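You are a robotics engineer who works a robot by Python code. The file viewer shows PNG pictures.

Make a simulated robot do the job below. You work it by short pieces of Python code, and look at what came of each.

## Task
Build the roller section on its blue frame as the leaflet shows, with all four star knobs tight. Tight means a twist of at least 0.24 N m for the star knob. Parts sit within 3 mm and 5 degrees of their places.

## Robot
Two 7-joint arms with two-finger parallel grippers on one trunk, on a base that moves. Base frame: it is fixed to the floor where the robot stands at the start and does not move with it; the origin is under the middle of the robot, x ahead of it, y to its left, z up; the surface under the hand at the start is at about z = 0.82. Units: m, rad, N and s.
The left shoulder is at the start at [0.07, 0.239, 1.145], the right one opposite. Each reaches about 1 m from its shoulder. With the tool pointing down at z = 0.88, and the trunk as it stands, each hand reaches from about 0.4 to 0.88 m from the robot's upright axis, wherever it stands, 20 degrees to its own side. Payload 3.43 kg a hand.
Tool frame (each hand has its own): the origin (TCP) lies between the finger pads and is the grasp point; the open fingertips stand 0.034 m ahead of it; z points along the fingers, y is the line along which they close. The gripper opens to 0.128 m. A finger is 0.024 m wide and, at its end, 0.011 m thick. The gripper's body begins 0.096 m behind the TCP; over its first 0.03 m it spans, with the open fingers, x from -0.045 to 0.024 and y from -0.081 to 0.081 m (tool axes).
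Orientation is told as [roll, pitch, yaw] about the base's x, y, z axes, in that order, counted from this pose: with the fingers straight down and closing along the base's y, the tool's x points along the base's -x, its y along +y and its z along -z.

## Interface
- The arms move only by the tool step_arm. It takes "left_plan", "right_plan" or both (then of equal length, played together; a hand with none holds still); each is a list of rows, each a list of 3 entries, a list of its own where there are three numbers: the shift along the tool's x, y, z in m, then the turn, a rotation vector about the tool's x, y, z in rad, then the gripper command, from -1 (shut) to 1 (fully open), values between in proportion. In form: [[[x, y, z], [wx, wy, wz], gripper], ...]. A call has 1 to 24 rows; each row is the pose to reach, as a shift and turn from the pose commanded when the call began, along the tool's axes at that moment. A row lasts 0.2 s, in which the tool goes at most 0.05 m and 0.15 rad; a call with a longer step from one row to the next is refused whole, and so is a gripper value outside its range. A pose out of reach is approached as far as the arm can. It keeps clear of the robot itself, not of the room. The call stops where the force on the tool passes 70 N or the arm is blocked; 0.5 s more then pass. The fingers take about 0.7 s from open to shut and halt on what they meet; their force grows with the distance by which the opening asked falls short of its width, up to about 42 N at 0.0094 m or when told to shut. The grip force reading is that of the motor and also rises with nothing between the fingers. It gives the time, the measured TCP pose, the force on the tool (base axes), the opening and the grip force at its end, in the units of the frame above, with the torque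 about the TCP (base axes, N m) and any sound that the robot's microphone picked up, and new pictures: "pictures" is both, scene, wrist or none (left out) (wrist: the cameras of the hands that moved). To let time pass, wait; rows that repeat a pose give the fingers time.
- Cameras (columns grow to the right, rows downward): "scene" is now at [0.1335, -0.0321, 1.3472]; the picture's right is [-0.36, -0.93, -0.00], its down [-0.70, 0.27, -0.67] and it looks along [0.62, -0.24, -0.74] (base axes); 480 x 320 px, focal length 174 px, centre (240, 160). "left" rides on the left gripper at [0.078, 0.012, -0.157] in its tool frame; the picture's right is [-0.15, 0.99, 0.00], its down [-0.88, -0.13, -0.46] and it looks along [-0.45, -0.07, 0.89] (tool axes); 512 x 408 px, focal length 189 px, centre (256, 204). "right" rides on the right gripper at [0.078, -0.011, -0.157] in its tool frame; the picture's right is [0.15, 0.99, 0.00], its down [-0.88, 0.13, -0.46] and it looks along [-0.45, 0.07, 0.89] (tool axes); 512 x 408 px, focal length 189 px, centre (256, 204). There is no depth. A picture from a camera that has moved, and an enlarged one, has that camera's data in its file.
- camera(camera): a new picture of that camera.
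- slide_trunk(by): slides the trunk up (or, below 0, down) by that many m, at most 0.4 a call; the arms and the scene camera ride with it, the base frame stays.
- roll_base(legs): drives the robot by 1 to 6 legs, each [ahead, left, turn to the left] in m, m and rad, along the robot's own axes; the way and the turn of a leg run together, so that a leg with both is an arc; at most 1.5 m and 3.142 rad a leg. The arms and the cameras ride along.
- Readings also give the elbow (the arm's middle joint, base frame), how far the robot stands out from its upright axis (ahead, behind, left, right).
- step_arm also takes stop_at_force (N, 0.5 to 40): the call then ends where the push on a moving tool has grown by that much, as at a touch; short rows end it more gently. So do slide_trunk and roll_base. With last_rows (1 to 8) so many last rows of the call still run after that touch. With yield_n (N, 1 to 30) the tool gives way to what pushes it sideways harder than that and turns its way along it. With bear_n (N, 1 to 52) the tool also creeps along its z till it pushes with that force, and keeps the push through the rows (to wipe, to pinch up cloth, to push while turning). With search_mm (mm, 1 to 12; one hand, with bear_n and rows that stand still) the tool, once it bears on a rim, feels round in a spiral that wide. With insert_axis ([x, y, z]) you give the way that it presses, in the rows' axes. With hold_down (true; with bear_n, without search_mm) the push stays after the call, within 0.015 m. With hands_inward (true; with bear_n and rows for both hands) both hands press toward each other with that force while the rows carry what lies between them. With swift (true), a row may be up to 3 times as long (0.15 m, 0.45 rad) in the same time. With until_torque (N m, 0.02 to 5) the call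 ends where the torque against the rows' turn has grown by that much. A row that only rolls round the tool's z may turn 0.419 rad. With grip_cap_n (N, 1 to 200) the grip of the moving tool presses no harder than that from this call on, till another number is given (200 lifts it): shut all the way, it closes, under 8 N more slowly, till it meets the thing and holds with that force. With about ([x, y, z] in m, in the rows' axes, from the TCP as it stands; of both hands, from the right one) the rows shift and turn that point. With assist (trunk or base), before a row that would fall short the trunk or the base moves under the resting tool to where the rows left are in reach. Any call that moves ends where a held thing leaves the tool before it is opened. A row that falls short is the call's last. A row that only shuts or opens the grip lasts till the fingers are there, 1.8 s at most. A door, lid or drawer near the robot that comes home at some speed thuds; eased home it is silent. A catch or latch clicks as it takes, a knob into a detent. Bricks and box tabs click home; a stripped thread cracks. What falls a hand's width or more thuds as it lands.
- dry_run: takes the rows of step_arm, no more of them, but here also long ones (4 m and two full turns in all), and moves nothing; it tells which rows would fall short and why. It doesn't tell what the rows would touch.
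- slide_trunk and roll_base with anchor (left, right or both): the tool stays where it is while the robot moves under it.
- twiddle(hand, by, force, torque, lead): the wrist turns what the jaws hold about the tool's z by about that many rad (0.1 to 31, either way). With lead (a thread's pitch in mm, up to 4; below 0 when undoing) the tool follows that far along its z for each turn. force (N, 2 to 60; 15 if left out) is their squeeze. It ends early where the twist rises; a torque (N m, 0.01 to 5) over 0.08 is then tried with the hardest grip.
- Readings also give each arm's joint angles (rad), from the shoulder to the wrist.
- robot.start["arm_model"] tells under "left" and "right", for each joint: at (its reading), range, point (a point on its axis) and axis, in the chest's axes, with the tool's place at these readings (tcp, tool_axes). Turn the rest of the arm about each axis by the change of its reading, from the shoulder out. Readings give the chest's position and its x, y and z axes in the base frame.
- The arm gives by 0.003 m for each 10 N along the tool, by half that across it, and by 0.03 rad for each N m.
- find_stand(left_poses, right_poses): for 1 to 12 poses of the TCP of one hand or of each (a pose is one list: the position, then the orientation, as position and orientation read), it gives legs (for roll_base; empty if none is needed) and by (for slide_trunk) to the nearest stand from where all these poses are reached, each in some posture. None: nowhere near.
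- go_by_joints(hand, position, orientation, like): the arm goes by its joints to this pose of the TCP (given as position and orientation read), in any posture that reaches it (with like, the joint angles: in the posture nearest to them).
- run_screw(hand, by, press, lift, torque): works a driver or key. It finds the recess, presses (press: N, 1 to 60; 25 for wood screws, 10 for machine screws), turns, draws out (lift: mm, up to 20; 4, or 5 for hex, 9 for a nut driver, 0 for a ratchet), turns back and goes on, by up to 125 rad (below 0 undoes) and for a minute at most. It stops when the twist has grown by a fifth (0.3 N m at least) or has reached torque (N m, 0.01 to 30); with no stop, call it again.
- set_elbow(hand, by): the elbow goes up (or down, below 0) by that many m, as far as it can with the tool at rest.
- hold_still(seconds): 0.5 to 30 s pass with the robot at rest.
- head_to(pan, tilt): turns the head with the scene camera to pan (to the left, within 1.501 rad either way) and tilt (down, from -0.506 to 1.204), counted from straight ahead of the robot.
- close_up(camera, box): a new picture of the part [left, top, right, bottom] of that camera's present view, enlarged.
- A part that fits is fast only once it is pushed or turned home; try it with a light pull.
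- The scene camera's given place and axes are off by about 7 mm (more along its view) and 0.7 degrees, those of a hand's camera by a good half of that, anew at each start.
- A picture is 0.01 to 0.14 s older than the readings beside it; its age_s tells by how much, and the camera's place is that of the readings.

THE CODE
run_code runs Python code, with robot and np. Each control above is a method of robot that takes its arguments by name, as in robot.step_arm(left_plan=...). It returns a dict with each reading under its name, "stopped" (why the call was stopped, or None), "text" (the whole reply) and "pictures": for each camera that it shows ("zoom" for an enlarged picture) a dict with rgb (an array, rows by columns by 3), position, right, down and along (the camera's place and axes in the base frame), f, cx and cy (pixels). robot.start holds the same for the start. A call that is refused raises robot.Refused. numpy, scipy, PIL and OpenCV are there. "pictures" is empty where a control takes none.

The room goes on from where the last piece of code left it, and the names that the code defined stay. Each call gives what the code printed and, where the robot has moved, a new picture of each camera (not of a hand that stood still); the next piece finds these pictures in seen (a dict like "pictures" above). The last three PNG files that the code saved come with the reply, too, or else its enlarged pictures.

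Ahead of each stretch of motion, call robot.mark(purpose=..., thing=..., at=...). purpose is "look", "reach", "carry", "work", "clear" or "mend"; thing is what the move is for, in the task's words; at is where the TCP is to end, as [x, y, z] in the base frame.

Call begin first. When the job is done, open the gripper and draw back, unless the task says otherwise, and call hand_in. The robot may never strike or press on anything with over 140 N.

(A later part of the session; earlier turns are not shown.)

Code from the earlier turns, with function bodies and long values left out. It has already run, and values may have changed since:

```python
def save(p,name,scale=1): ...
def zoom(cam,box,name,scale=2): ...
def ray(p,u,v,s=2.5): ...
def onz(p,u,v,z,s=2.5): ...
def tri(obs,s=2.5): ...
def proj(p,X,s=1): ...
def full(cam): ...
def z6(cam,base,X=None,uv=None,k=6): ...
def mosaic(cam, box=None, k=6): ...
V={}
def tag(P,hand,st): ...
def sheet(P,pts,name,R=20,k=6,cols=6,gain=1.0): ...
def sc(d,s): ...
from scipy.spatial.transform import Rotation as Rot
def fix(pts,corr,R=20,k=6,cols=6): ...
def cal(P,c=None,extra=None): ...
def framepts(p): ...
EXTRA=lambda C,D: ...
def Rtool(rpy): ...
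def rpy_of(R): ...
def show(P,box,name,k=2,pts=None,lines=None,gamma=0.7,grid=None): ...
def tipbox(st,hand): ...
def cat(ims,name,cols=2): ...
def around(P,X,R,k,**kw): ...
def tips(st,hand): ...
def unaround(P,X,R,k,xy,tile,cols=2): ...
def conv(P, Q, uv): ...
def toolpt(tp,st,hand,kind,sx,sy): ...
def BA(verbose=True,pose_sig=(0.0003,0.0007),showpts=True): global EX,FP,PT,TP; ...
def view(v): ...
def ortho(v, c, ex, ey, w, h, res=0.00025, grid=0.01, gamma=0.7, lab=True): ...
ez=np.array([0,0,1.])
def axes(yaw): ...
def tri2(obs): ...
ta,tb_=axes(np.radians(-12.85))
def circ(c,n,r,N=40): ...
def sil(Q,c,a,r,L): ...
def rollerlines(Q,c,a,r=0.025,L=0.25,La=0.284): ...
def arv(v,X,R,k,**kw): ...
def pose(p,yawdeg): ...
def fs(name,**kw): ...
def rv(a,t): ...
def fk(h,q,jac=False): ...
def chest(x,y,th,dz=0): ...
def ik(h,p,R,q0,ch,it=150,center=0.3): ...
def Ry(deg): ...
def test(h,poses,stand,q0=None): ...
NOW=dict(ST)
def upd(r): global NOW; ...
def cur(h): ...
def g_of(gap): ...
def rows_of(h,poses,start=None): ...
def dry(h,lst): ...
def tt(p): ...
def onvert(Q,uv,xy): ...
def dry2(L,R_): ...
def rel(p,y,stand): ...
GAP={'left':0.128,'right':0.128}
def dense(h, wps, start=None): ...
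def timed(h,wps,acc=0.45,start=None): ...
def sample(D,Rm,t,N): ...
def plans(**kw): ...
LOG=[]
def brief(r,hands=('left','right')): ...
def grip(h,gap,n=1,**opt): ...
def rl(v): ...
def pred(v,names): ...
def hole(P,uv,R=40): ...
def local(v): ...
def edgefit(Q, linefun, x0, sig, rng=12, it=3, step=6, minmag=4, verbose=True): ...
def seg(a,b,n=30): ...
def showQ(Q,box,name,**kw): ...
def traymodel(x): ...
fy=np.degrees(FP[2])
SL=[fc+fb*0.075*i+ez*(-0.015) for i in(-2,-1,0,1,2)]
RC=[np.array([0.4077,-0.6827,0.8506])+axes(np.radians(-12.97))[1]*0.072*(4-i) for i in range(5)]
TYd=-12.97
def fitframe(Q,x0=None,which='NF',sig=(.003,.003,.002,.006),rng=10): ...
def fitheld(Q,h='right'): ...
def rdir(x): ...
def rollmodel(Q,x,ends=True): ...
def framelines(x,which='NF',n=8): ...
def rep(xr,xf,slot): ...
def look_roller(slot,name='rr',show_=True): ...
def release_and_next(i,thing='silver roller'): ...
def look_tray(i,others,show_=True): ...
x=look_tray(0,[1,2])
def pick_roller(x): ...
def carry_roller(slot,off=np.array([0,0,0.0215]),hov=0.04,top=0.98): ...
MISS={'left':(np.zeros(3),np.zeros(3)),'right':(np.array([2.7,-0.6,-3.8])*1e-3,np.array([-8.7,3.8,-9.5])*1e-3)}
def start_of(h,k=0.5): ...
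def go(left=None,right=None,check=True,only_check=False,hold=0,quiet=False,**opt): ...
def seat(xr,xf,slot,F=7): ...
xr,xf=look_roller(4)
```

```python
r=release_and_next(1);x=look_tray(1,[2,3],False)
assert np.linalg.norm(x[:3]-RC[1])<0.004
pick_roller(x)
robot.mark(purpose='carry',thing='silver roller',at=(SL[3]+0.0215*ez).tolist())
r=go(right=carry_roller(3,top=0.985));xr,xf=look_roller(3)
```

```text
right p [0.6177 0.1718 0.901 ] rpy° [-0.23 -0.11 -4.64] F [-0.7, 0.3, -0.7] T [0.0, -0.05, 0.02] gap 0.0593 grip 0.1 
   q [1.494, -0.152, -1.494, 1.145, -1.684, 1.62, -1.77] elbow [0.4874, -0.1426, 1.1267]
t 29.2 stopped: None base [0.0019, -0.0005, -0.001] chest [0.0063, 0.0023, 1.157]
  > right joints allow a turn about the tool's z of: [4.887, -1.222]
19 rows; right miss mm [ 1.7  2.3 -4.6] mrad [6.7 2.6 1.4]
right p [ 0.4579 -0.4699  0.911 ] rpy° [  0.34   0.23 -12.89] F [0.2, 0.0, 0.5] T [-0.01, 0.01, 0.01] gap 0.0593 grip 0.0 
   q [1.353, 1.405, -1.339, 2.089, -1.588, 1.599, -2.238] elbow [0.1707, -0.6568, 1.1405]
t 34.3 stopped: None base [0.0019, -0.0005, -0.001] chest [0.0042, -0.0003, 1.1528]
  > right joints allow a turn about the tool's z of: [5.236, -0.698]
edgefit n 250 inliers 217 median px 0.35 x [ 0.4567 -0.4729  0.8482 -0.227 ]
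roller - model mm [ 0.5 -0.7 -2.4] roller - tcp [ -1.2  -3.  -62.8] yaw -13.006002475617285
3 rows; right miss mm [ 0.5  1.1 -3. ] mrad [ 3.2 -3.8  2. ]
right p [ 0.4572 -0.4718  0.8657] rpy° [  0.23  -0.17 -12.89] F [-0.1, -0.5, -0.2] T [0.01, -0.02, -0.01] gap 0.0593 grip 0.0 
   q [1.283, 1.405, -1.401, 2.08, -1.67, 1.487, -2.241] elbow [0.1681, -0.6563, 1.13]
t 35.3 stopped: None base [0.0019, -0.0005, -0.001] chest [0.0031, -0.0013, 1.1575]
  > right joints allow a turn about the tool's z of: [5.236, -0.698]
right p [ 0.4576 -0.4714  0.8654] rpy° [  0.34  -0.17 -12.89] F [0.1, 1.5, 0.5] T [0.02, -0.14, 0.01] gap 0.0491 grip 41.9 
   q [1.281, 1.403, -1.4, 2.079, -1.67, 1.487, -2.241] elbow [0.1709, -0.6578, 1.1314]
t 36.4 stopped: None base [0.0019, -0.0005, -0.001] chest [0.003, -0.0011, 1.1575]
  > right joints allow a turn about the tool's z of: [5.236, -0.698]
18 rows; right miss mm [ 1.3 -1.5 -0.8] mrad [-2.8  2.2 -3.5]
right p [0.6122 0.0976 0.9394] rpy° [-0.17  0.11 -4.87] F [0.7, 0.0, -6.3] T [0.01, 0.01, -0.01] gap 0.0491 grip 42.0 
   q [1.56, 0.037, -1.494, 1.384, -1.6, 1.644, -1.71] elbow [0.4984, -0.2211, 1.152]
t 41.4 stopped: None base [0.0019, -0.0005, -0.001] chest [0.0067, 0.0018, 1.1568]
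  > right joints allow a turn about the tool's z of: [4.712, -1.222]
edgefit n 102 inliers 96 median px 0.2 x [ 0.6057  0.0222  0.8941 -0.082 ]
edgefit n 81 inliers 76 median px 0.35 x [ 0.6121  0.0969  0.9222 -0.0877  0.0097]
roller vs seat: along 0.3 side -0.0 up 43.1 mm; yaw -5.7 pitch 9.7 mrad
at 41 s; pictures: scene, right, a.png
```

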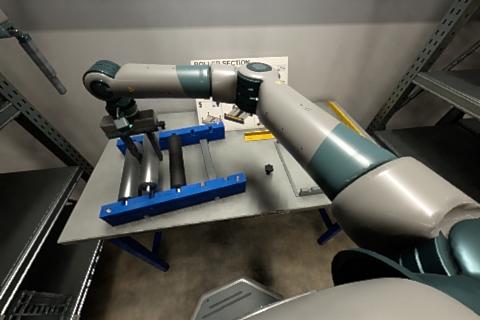

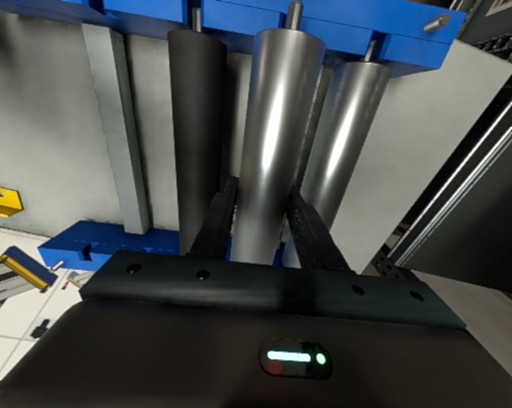

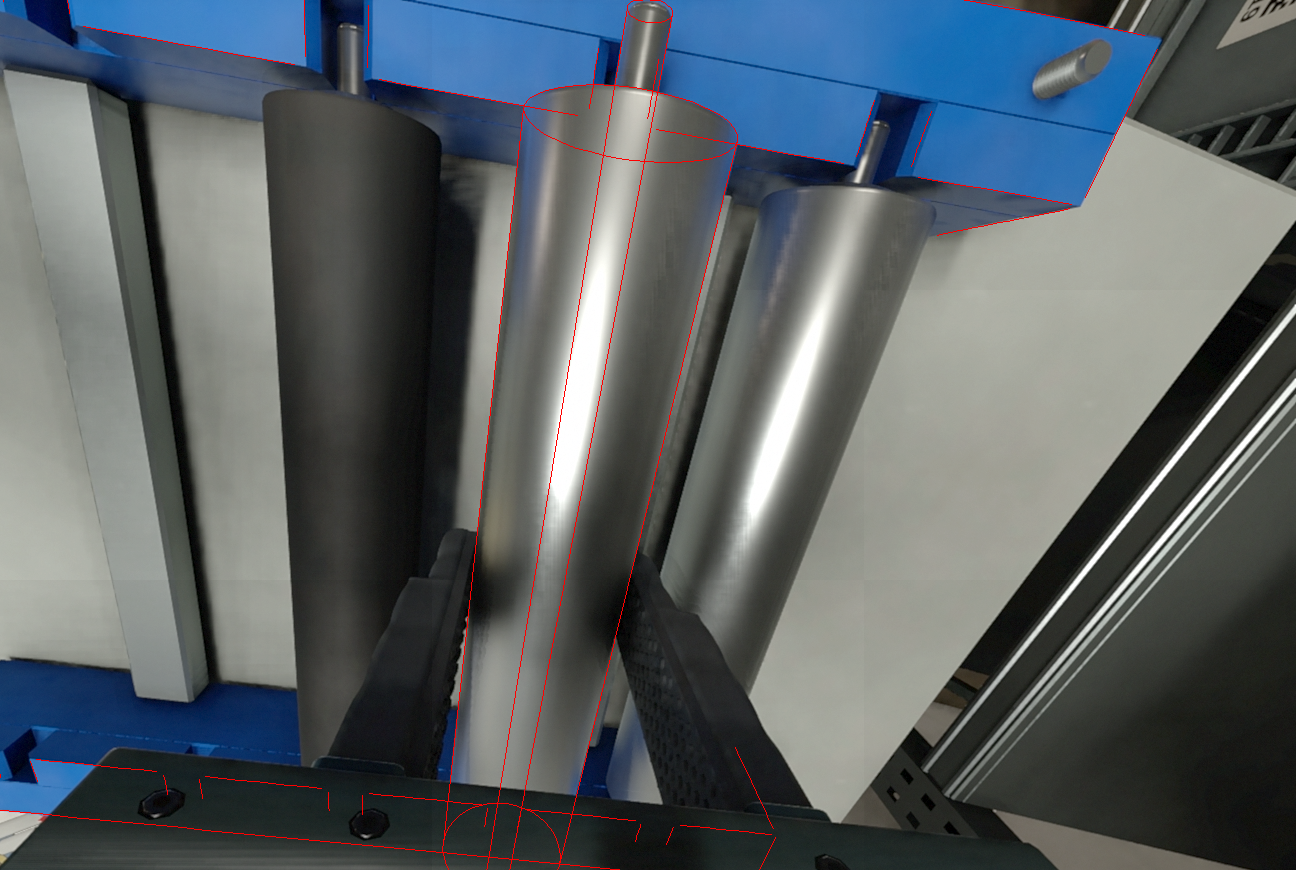

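```python
r,q=seat(xr,xf,3);xr,xf=look_roller(3,show_=False);d=rep(xr,xf,3)
```

```text
roller vs seat: along 0.3 side -0.0 up 43.1 mm; yaw -5.7 pitch 9.7 mrad
4 rows; right miss mm [-0.6  1.   0.9] mrad [-2.2 -1.8  0.3]
right p [0.6113 0.0986 0.8952] rpy° [-0.11 -0.11 -4.53] F [0.5, 2.2, 0.2] T [0.02, -0.19, -0.18] gap 0.0491 grip 42.3 
   q [1.504, 0.04, -1.532, 1.386, -1.649, 1.593, -1.717] elbow [0.4993, -0.2252, 1.1286]
t 43.6 stopped: None base [0.0019, -0.0005, -0.001] chest [0.0062, 0.002, 1.157]
  > right joints allow a turn about the tool's z of: [4.887, -1.222]
edgefit n 65 inliers 59 median px 0.57 x [ 0.6039  0.0234  0.893  -0.0819]
edgefit n 68 inliers 55 median px 0.41 x [ 0.6087  0.0983  0.8721 -0.0857  0.0192]
roller vs seat: along -1.3 side 0.0 up -5.9 mm; yaw -3.8 pitch 19.2 mrad
roller vs seat: along -1.3 side 0.0 up -5.9 mm; yaw -3.8 pitch 19.2 mrad
at 44 s; pictures: scene, right, 368_zoom.png, 369_zoom.png, 370_zoom.png
```

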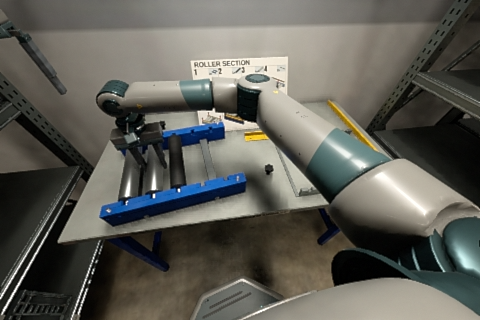

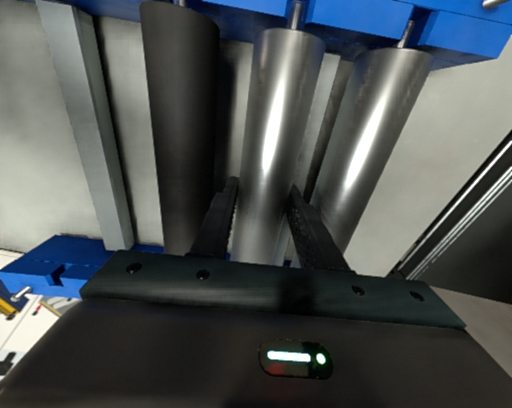

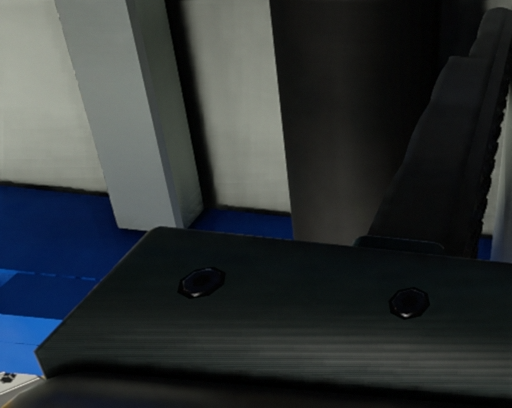

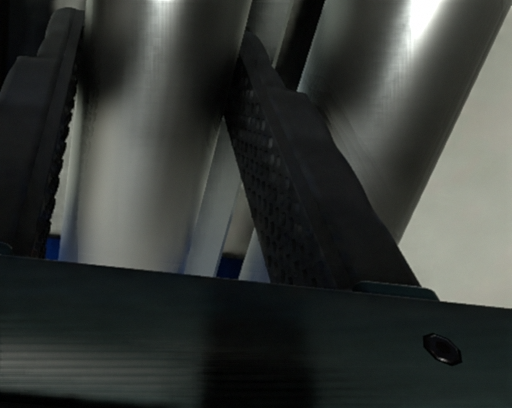

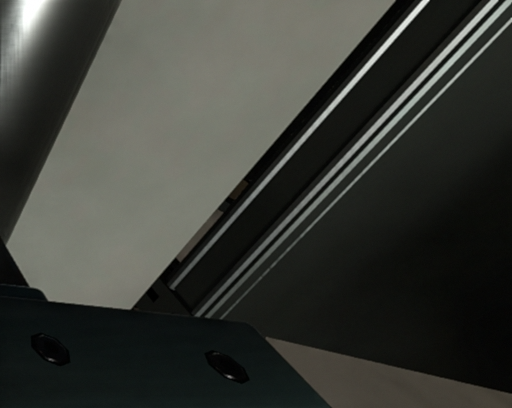

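```python
HELDZ=0.0205
def fitheld(Q,h='right'):
    p,R=cur(h);x0=np.r_[p+R@np.array([0.0,0,HELDZ]),NOW[h+'_orientation'][2],0]
    return edgefit(Q,lambda x:rollmodel(Q,x),x0,np.array([.003,.002,.002,.01,.02]),rng=12)
def pick_roller(x):
    global HELDZ
    x=x.copy();x[2]=0.8503
    go(right=[dict(p=x[:3]+0.05*ez,yaw=np.degrees(x[3]),r=0.008,v=0.12),dict(p=x[:3]+0.0205*ez,v=0.12)])
    r=grip('right',0.0);assert 0.046<r['right_finger_gap']<0.052;HELDZ=r['right_position'][2]-0.8503
r=release_and_next(2);x=look_tray(2,[3],False)
assert np.linalg.norm(x[:3]-RC[2])<0.004
pick_roller(x)
robot.mark(purpose='carry',thing='silver roller',at=(SL[1]+0.0205*ez).tolist())
r=go(right=carry_roller(1,off=HELDZ*ez,top=0.98));xr,xf=look_roller(1)
```

```text
right p [0.6108 0.0986 0.8954] rpy° [-0.29 -0.06 -4.58] F [0.2, -0.6, -0.5] T [0.02, -0.02, -0.02] gap 0.0594 grip 0.0 
   q [1.504, 0.037, -1.532, 1.384, -1.648, 1.595, -1.717] elbow [0.4961, -0.224, 1.1279]
t 45.3 stopped: None base [0.0019, -0.0005, -0.001] chest [0.006, 0.0017, 1.1571]
  > right joints allow a turn about the tool's z of: [4.887, -1.222]
19 rows; right miss mm [ 2.4 -1.  -4.9] mrad [ 3.9 -0.9  3.4]
right p [ 0.4424 -0.5434  0.9107] rpy° [  0.23   0.   -12.78] F [0.5, 0.0, -0.1] T [0.03, -0.01, 0.02] gap 0.0594 grip 0.0 
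   q [1.389, 1.525, -1.396, 1.993, -1.581, 1.562, -2.454] elbow [0.1205, -0.6655, 1.1547]
t 50.5 stopped: None base [0.0019, -0.0005, -0.001] chest [0.0041, -0.002, 1.1551]
  > right joints allow a turn about the tool's z of: [5.411, -0.524]
edgefit n 178 inliers 148 median px 0.48 x [ 0.4399 -0.5434  0.8497 -0.2267]
roller - model mm [-0.1 -1.  -0.9] roller - tcp [ -2.5   0.  -61. ] yaw -12.987317886339653
3 rows; right miss mm [ 0.8 -0.9 -2.7] mrad [4.3 1.1 3.7]
right p [ 0.4407 -0.5443  0.8681] rpy° [  0.23   0.11 -12.78] F [0.1, -0.1, -0.1] T [0.02, -0.01, 0.01] gap 0.0594 grip 0.1 
   q [1.314, 1.52, -1.438, 1.986, -1.632, 1.459, -2.452] elbow [0.1239, -0.6656, 1.1452]
t 51.6 stopped: None base [0.0019, -0.0005, -0.001] chest [0.0041, -0.0021, 1.1551]
  > right joints allow a turn about the tool's z of: [5.411, -0.524]
right p [ 0.4404 -0.5423  0.87  ] rpy° [  0.17   0.11 -12.95] F [0.7, 4.0, 0.1] T [0.03, -0.07, -0.03] gap 0.0494 grip 42.2 
   q [1.314, 1.518, -1.436, 1.986, -1.632, 1.461, -2.447] elbow [0.1254, -0.6654, 1.1464]
t 52.5 stopped: None base [0.0019, -0.0005, -0.001] chest [0.0036, -0.0015, 1.155]
  > right joints allow a turn about the tool's z of: [5.411, -0.524]
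16 rows; right miss mm [ 0.9 -2.  -2.7] mrad [-4.9  1.4  2.5]
right p [ 0.5996 -0.0524  0.9357] rpy° [-0.29  0.06 -4.53] F [0.1, 0.4, -7.0] T [0.03, -0.03, -0.01] gap 0.0494 grip 41.7 
   q [1.513, 0.38, -1.457, 1.707, -1.616, 1.672, -1.742] elbow [0.4783, -0.373, 1.1445]
t 56.9 stopped: None base [0.0019, -0.0005, -0.001] chest [0.0074, 0.0009, 1.1627]
  > right joints allow a turn about the tool's z of: [4.712, -1.222]
edgefit n 131 inliers 117 median px 0.29 x [ 0.6035  0.0229  0.8942 -0.0814]
edgefit n 84 inliers 78 median px 0.31 x [ 0.5979 -0.0546  0.9157 -0.0803  0.0064]
roller vs seat: along 0.6 side -2.7 up 36.5 mm; yaw 1.0 pitch 6.4 mrad
at 57 s; pictures: scene, right, a.png
```

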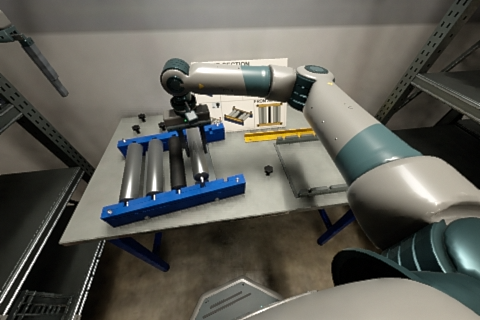

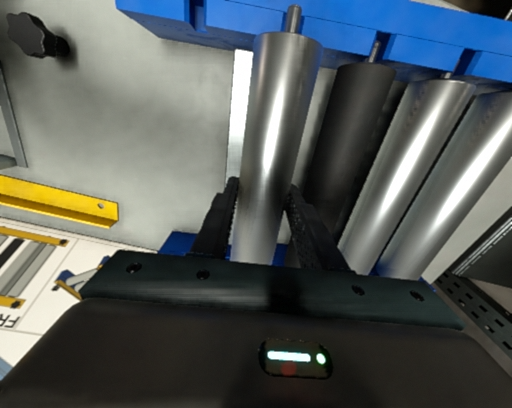

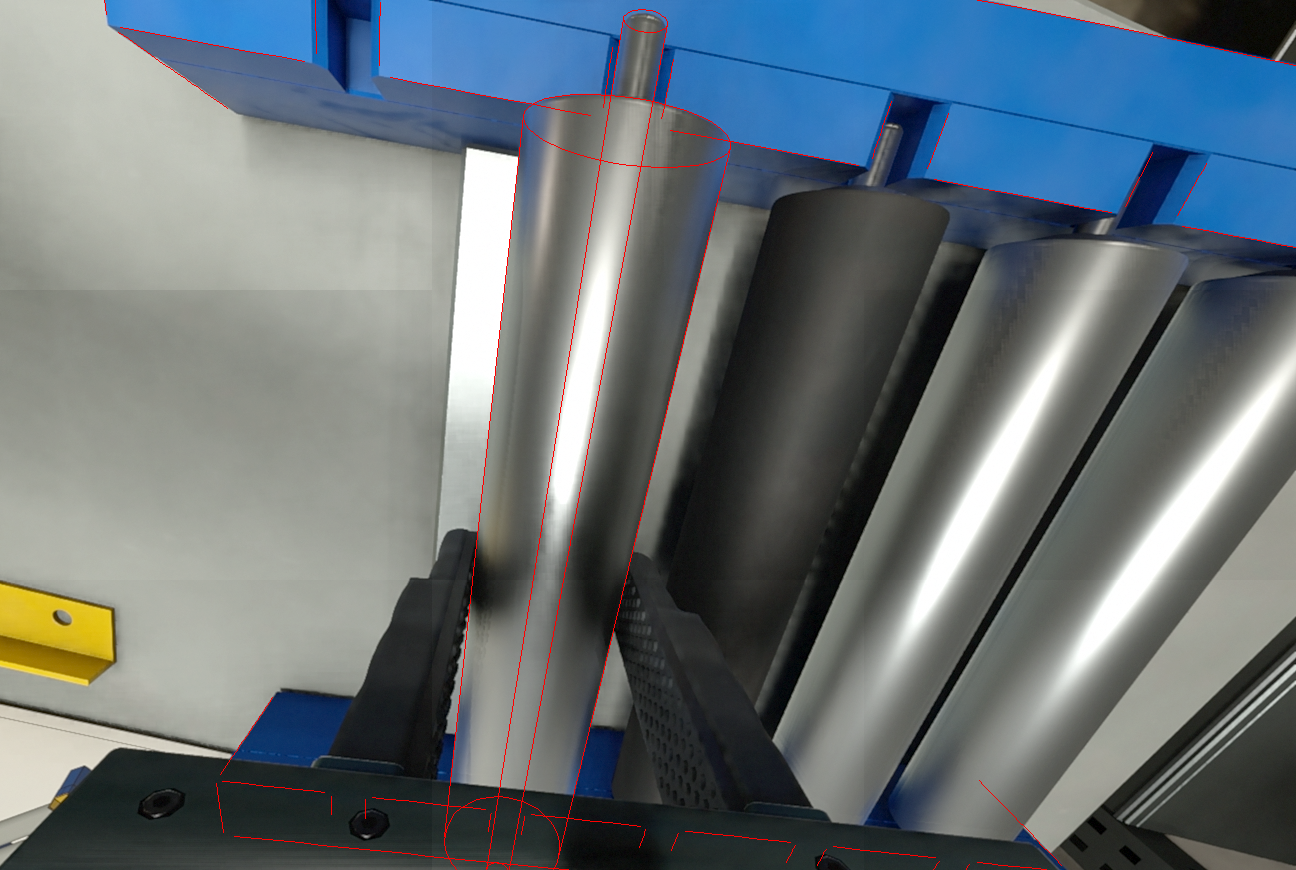

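```python
r,q=seat(xr,xf,1);xr,xf=look_roller(1)
```

```text
roller vs seat: along 0.6 side -2.7 up 36.5 mm; yaw 1.0 pitch 6.4 mrad
4 rows; right miss mm [ 0.7 -1.7  2.1] mrad [-4.9  1.4  1. ]
right p [ 0.5999 -0.0514  0.8993] rpy° [-0.29  0.06 -4.53] F [1.8, -0.2, -2.7] T [0.01, 0.34, 0.0] gap 0.0494 grip 41.9 
   q [1.463, 0.379, -1.487, 1.702, -1.669, 1.63, -1.745] elbow [0.4772, -0.368, 1.1188]
t 58.8 stopped: None base [0.0019, -0.0005, -0.001] chest [0.0072, 0.0009, 1.1628]
  > right joints allow a turn about the tool's z of: [4.712, -1.222]
edgefit n 72 inliers 64 median px 0.25 x [ 0.6047  0.024   0.8938 -0.0837]
edgefit n 84 inliers 65 median px 0.49 x [ 0.5987 -0.0516  0.8783 -0.0836  0.005 ]
roller vs seat: along 0.3 side -0.9 up -0.6 mm; yaw 0.1 pitch 5.0 mrad
at 59 s; pictures: scene, right, a.png
```

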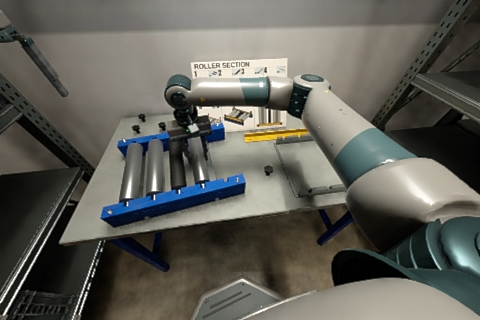

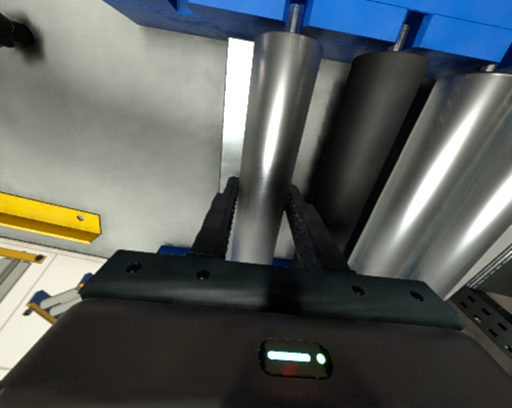

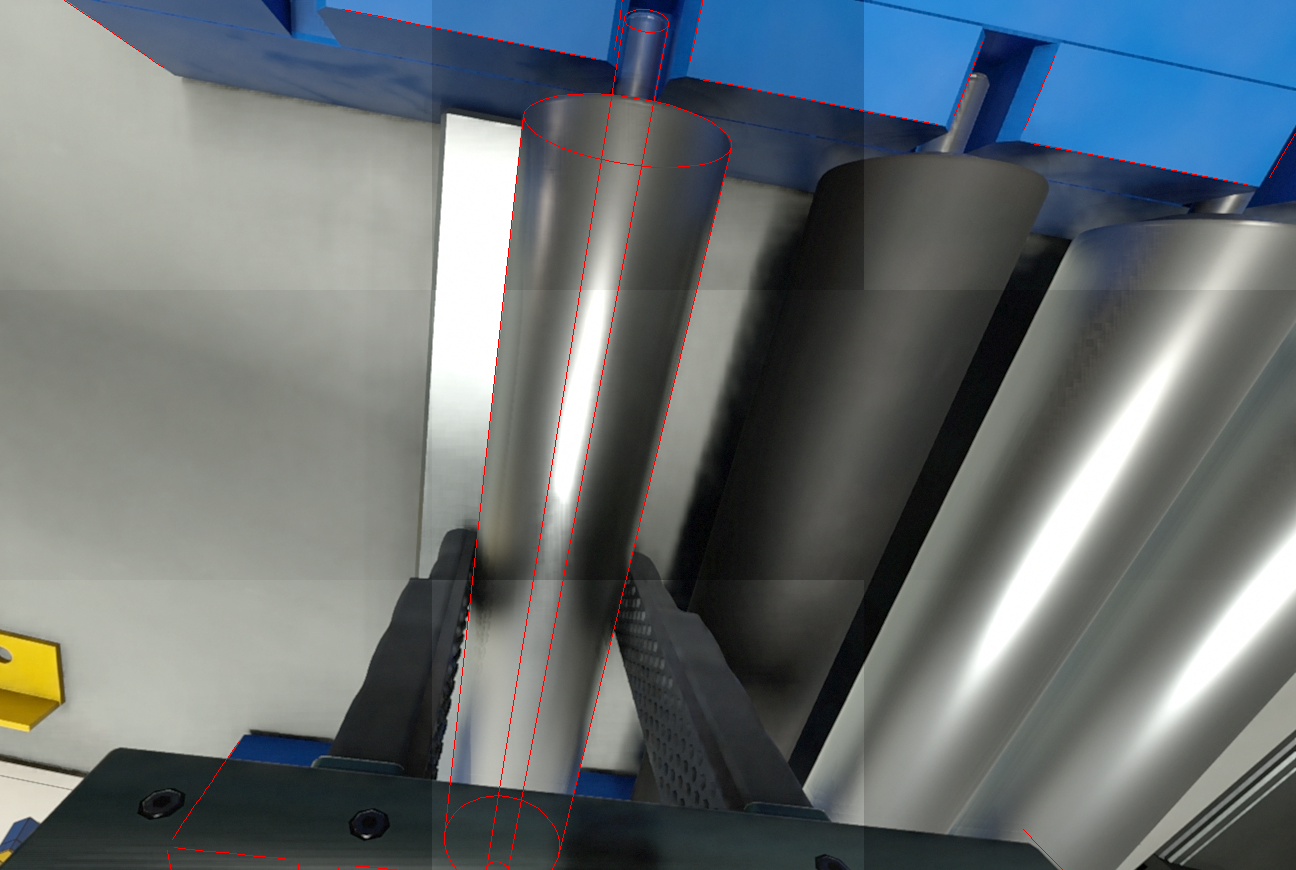

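```python
r=release_and_next(3);x=look_tray(3,[],False)
assert np.linalg.norm(x[:3]-RC[3])<0.004
pick_roller(x)
robot.mark(purpose='carry',thing='silver roller',at=(SL[0]+0.0205*ez).tolist())
r=go(right=carry_roller(0,off=HELDZ*ez,top=0.98));xr,xf=look_roller(0)
```

```text
right p [ 0.5997 -0.0514  0.8995] rpy° [-0.4   0.06 -4.64] F [-0.9, 0.2, -0.2] T [-0.01, 0.01, -0.05] gap 0.0594 grip 0.0 
   q [1.463, 0.377, -1.487, 1.7, -1.669, 1.632, -1.745] elbow [0.4772, -0.368, 1.1188]
t 60.4 stopped: None base [0.0019, -0.0005, -0.001] chest [0.0069, 0.001, 1.1628]
  > right joints allow a turn about the tool's z of: [4.712, -1.222]
17 rows; right miss mm [-3.5 -1.9 -7. ] mrad [7.5 1.4 2.4]
right p [ 0.4204 -0.6144  0.9086] rpy° [  0.4    0.17 -12.83] F [0.8, -0.4, 0.2] T [0.02, 0.01, -0.04] gap 0.0594 grip 0.0 
   q [1.295, 1.614, -1.347, 1.871, -1.571, 1.513, -2.66] elbow [0.0819, -0.6696, 1.167]
t 64.3 stopped: None base [0.0019, -0.0005, -0.001] chest [0.0039, -0.0012, 1.1621]
  > right joints allow a turn about the tool's z of: [5.585, -0.349]
edgefit n 88 inliers 78 median px 0.22 x [ 0.4233 -0.6126  0.8496 -0.2265]
roller - model mm [-0.6 -0.1 -1. ] roller - tcp [  2.9   1.8 -59. ] yaw -12.974808303292177
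3 rows; right miss mm [1.7 2.5 0.9] mrad [-1.2 -0.7 -5.5]
right p [ 0.425  -0.6101  0.8717] rpy° [ -0.06  -0.06 -13.29] F [0.7, -0.9, 0.6] T [0.02, -0.03, -0.02] gap 0.0594 grip 0.0 
   q [1.234, 1.593, -1.388, 1.869, -1.613, 1.419, -2.63] elbow [0.093, -0.6683, 1.1633]
t 66.2 stopped: None base [0.0019, -0.0005, -0.001] chest [0.004, -0.0011, 1.1621]
  > right joints allow a turn about the tool's z of: [5.585, -0.349]
right p [ 0.4256 -0.6102  0.8711] rpy° [ -0.06  -0.06 -13.29] F [-1.0, -1.9, 0.9] T [0.0, -0.05, -0.02] gap 0.0496 grip 41.9 
   q [1.232, 1.595, -1.386, 1.868, -1.613, 1.419, -2.634] elbow [0.0966, -0.6696, 1.159]
t 67.1 stopped: None base [0.0019, -0.0005, -0.001] chest [0.0037, -0.0013, 1.1621]
  > right joints allow a turn about the tool's z of: [5.585, -0.349]
16 rows; right miss mm [-2.3 -0.4 -1.9] mrad [ 4.3  3.7 -1.5]
right p [ 0.5903 -0.1255  0.9376] rpy° [ 0.23  0.23 -4.76] F [-0.2, -0.1, -6.0] T [0.0, 0.01, -0.01] gap 0.0495 grip 42.0 
   q [1.515, 0.546, -1.433, 1.813, -1.593, 1.682, -1.794] elbow [0.451, -0.4337, 1.138]
t 71.5 stopped: None base [0.0019, -0.0005, -0.001] chest [0.006, -0.0, 1.1574]
  > right joints allow a turn about the tool's z of: [4.712, -1.047]
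edgefit n 108 inliers 83 median px 0.37 x [ 0.6062  0.022   0.8932 -0.0827]
edgefit n 82 inliers 74 median px 0.34 x [ 0.5906 -0.1272  0.9174 -0.0811  0.01  ]
roller vs seat: along -3.2 side -0.0 up 39.2 mm; yaw 1.6 pitch 10.0 mrad
at 72 s; pictures: scene, right, a.png
```

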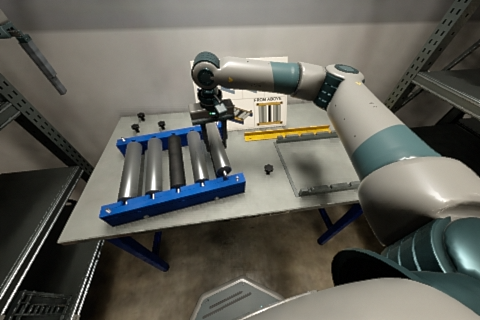

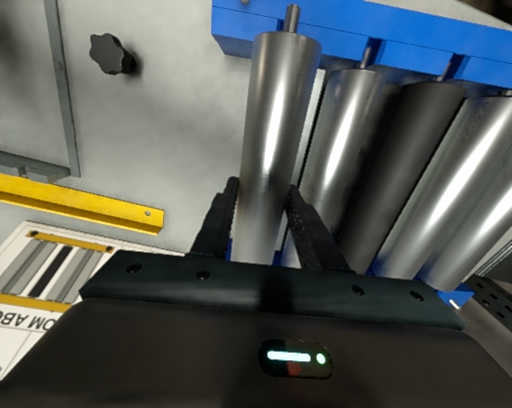

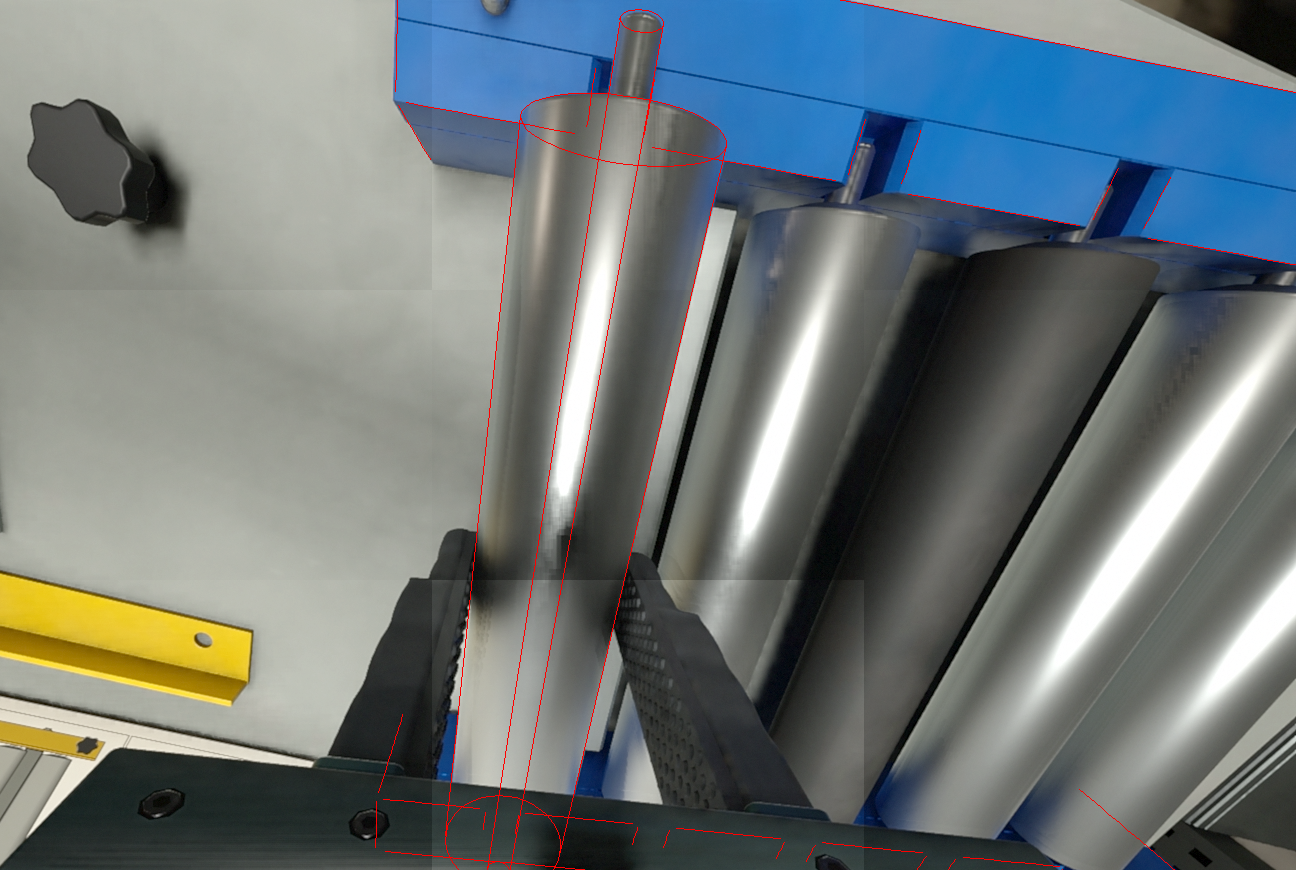

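```python
MISS['right']=(MISS['right'][0]*0.6,MISS['right'][1])
r,q=seat(xr,xf,0);xr,xf=look_roller(0)
```

```text
roller vs seat: along -3.2 side -0.0 up 39.2 mm; yaw 1.6 pitch 10.0 mrad
4 rows; right miss mm [-0.6  1.3  4.1] mrad [-1.3 -3.9  1.6]
right p [ 0.5929 -0.1244  0.9005] rpy° [-0.06 -0.23 -4.76] F [0.4, 0.9, -0.3] T [-0.02, 0.06, -0.01] gap 0.0495 grip 42.3 
   q [1.459, 0.546, -1.463, 1.808, -1.66, 1.639, -1.805] elbow [0.4493, -0.4361, 1.1178]
t 73.7 stopped: None base [0.0019, -0.0005, -0.001] chest [0.006, 0.0012, 1.156]
  > right joints allow a turn about the tool's z of: [4.887, -1.047]
edgefit n 73 inliers 63 median px 0.3 x [ 0.606   0.0239  0.8941 -0.0829]
edgefit n 79 inliers 67 median px 0.35 x [ 0.5929 -0.1261  0.8799 -0.0838  0.0191]
roller vs seat: along -0.6 side -0.6 up 0.8 mm; yaw -1.0 pitch 19.1 mrad
at 74 s; pictures: scene, right, a.png
```

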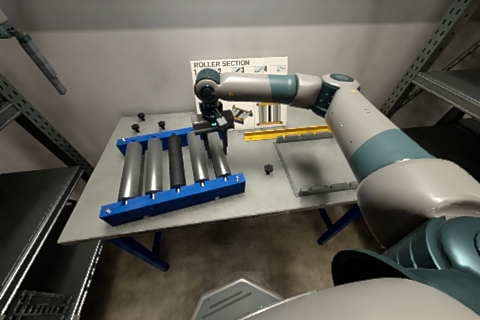

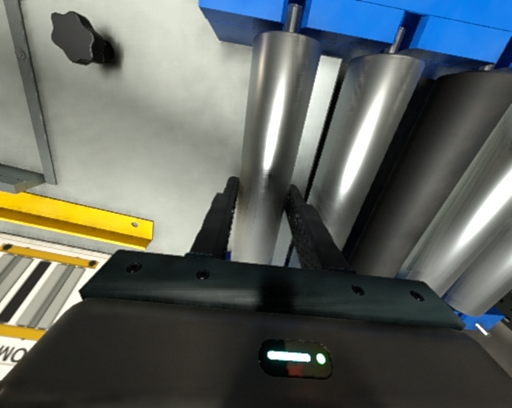

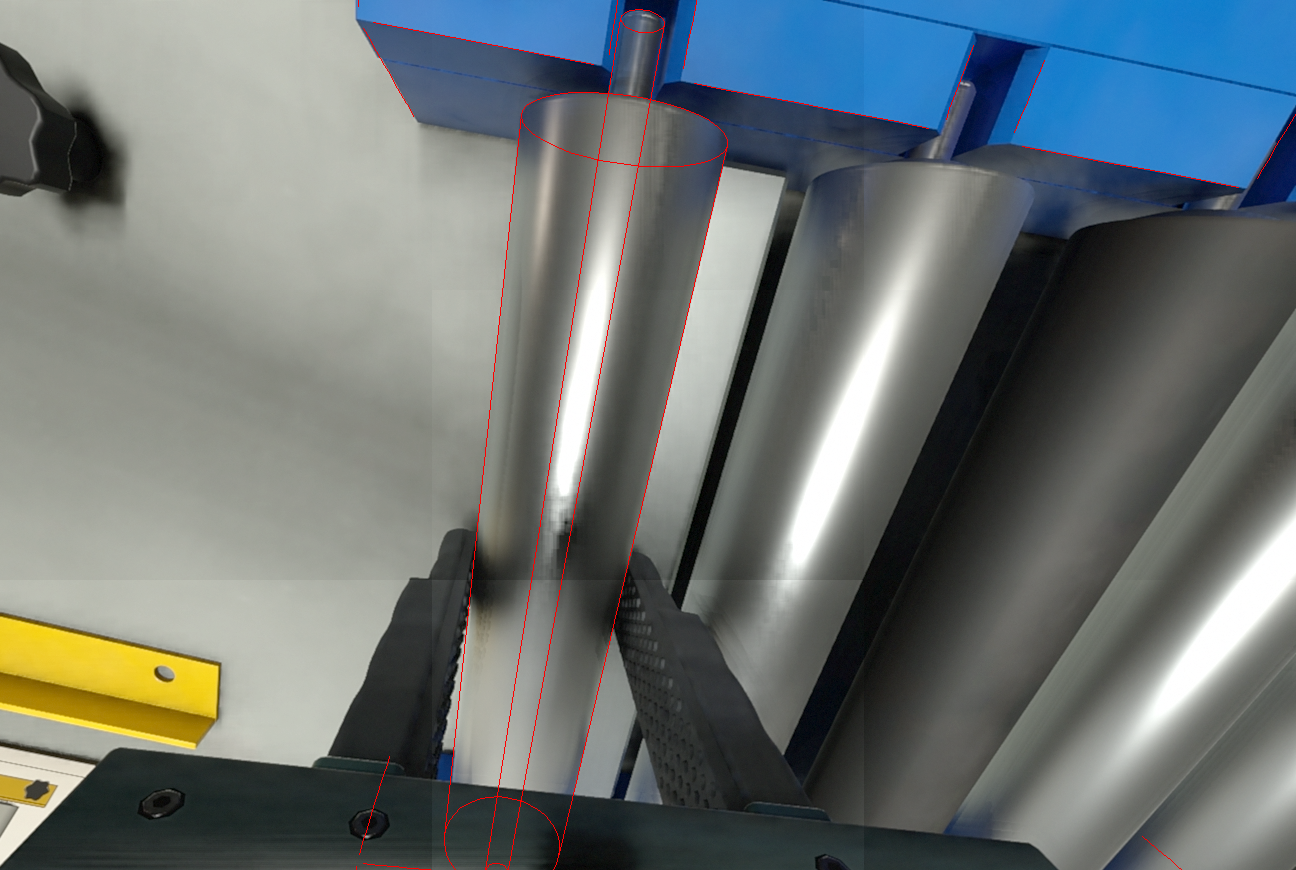

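```python
Ah1,Ah2=PT['Ah1'],PT['Ah2'];Ad=(Ah1-Ah2);Ad[2]=0;Ad/=np.linalg.norm(Ad);An=np.array([Ad[1],-Ad[0],0]);Ac=(Ah1+Ah2)/2;Ayaw=np.arctan2(An[1],An[0])
GA=Ac+An*0.0225+ez*(0.020-0.011+0.034);print(GA,np.degrees(Ayaw))
p,R=cur('right')
robot.mark(purpose='clear',thing='silver roller',at=(p+0.06*ez).tolist())
grip('right',0.059)
robot.mark(purpose='reach',thing='yellow rail',at=GA.tolist())
p,R=cur('right');top=0.985
r=go(right=[dict(p=p+0.04*ez,r=0,v=0.15),dict(p=[p[0],p[1],top],r=0.03),dict(p=[GA[0],GA[1],top-0.02],yaw=np.degrees(Ayaw)-90,gap=0.026,r=0.05),dict(p=GA+0.028*ez,v=0.15)])
```

```text
[ 0.6562 -0.4883  0.8654] -12.952014056662293
right p [ 0.5927 -0.1242  0.9002] rpy° [-0.17 -0.11 -4.76] F [-0.5, -0.6, 0.6] T [0.01, 0.04, -0.03] gap 0.0592 grip 0.1 
   q [1.459, 0.545, -1.463, 1.806, -1.658, 1.641, -1.805] elbow [0.4493, -0.4361, 1.1178]
t 74.9 stopped: None base [0.0019, -0.0005, -0.001] chest [0.006, 0.0012, 1.1559]
  > right joints allow a turn about the tool's z of: [4.887, -1.047]
17 rows; right miss mm [ 1.4 -0.9 -1.4] mrad [ 1.3 -3.4 -2.2]
right p [ 0.6576 -0.4892  0.892 ] rpy° [   0.17    0.11 -103.08] F [0.0, 0.8, 0.1] T [0.02, -0.02, -0.04] gap 0.0265 grip 0.1 
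   q [1.407, 0.998, -1.386, 1.382, -1.669, 1.593, -0.969] elbow [0.328, -0.5826, 1.1237]
t 79.5 stopped: None base [0.0019, -0.0005, -0.001] chest [0.005, -0.0001, 1.1603]
  > right joints allow a turn about the tool's z of: [4.014, -1.92]
at 80 s; pictures: scene, right
```

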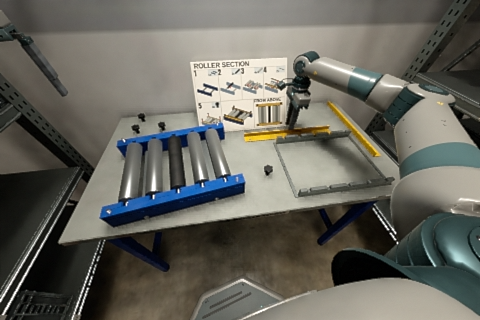

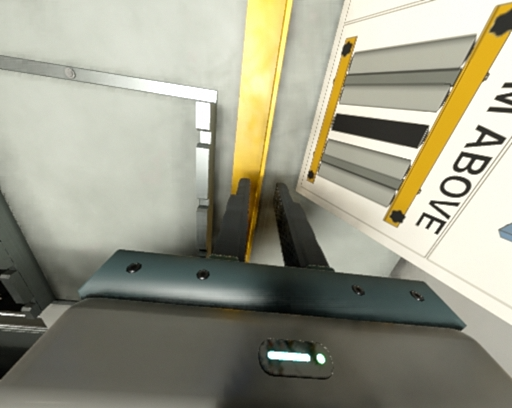

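```python
def railR(x): return rv(ez,x[3])@rv([1,0,0],x[4])@rv([0,1,0],x[5])   # columns: toward lip, along, up
def raillines(x,holes=True,ends=True,span=0.205,n=50):
    c=np.array(x[:3]);R=railR(x);P=lambda *q:c+R@np.array(q);L=[]
    for a,z in((-0.012,0),(0.021,0.020),(0.024,0.020),(0.021,0)): L.append(seg(P(a,-span,z),P(a,span,z),n))
    if ends:
        for s in(-0.21,0.21): L.append(seg(P(-0.011,s,0),P(0.02,s,0),10));L.append(seg(P(0.0225,s,0.001),P(0.0225,s,0.019),6))
    if holes:
        for s in(-0.185,0.185): L.append(circ(P(0,s,0),R[:,2],0.00475,20))
    return L
V['ra']=tag(mosaic('right',[190,0,330,280],k=6),'right',NOW);Q=local('ra')
xA0=np.r_[Ac,Ayaw,0,0]
xA=edgefit(Q,lambda x:raillines(x,False,False),xA0,np.array([.003,.003,.001,.008,.001,.001]),rng=14)
p,R=cur('right');print('lip - tcp',R.T@(xA[:3]+railR(xA)@[0.0225,0,0.02]-p),np.degrees(xA[3]))
showQ(Q,[0,0,840,1680],'a.png',k=0.75,lines=raillines(xA))
V['sg']=mosaic('scene',[265,40,345,145],k=6);Q=local('sg')
ortho(V['sg'],p+0.15*ez,-tb_,-ez,0.3,0.42,res=0.0004).save('b.png')
```

```text
edgefit n 111 inliers 90 median px 0.4 x [ 0.6335 -0.4831  0.8161 -0.2293 -0.      0.0123]
lip - tcp [ 0.0003 -0.0023  0.0562] -13.138928359137156
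at 80 s; pictures: a.png, b.png
```

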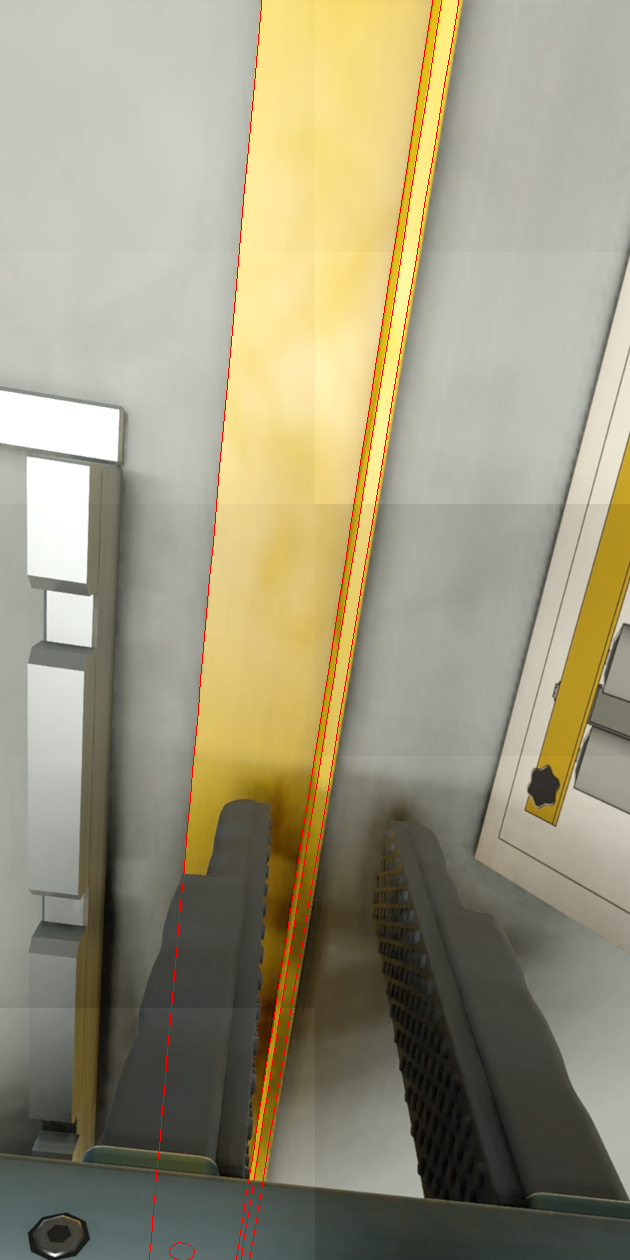

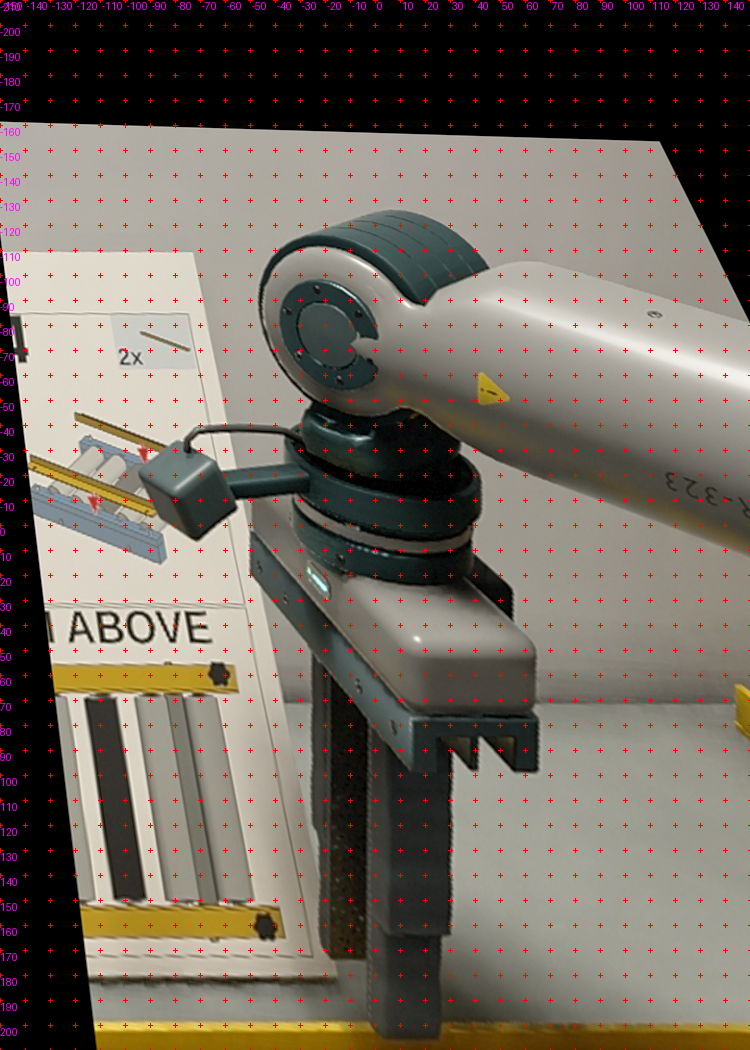

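```python
p,R=cur('right');q=p+R@np.array([0,-0.002,0]);q[2]=GA[2]
r=go(right=[dict(p=q,yaw=-103.05,v=0.08)])
r=grip('right',0.0)
V['ra2']=tag(mosaic('right',[190,0,330,280],k=4),'right',NOW);Q=local('ra2')
showQ(Q,[0,0,560,1120],'a.png',k=1,lines=raillines(xA0))
V['sg']=mosaic('scene',[235,95,345,150],k=6);show(V['sg'],[0,0,660,330],'b.png',k=2.2,lines=raillines(xA0,n=2))
```

```text
3 rows; right miss mm [ 1.3 -0.5 -1.2] mrad [ 1.7 -1.4 -0.4]
right p [ 0.657  -0.4892  0.8642] rpy° [   0.06    0.11 -103.08] F [-0.2, 0.6, 0.5] T [0.0, -0.01, 0.02] gap 0.0265 grip 0.0 
   q [1.363, 0.995, -1.393, 1.379, -1.682, 1.548, -0.969] elbow [0.3248, -0.5812, 1.1137]
t 80.5 stopped: None base [0.0019, -0.0005, -0.001] chest [0.0051, -0.0001, 1.1604]
  > right joints allow a turn about the tool's z of: [4.014, -1.92]
right p [ 0.657  -0.4895  0.864 ] rpy° [   0.06    0.11 -103.08] F [0.6, -0.4, 0.0] T [-0.04, 0.01, 0.03] gap 0.0035 grip 42.3 
   q [1.363, 0.995, -1.393, 1.377, -1.682, 1.546, -0.97] elbow [0.3248, -0.5812, 1.1137]
t 81.1 stopped: None base [0.0019, -0.0005, -0.001] chest [0.005, 0.0, 1.1604]
  > right joints allow a turn about the tool's z of: [4.014, -1.92]
at 81 s; pictures: scene, right, a.png, b.png
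```

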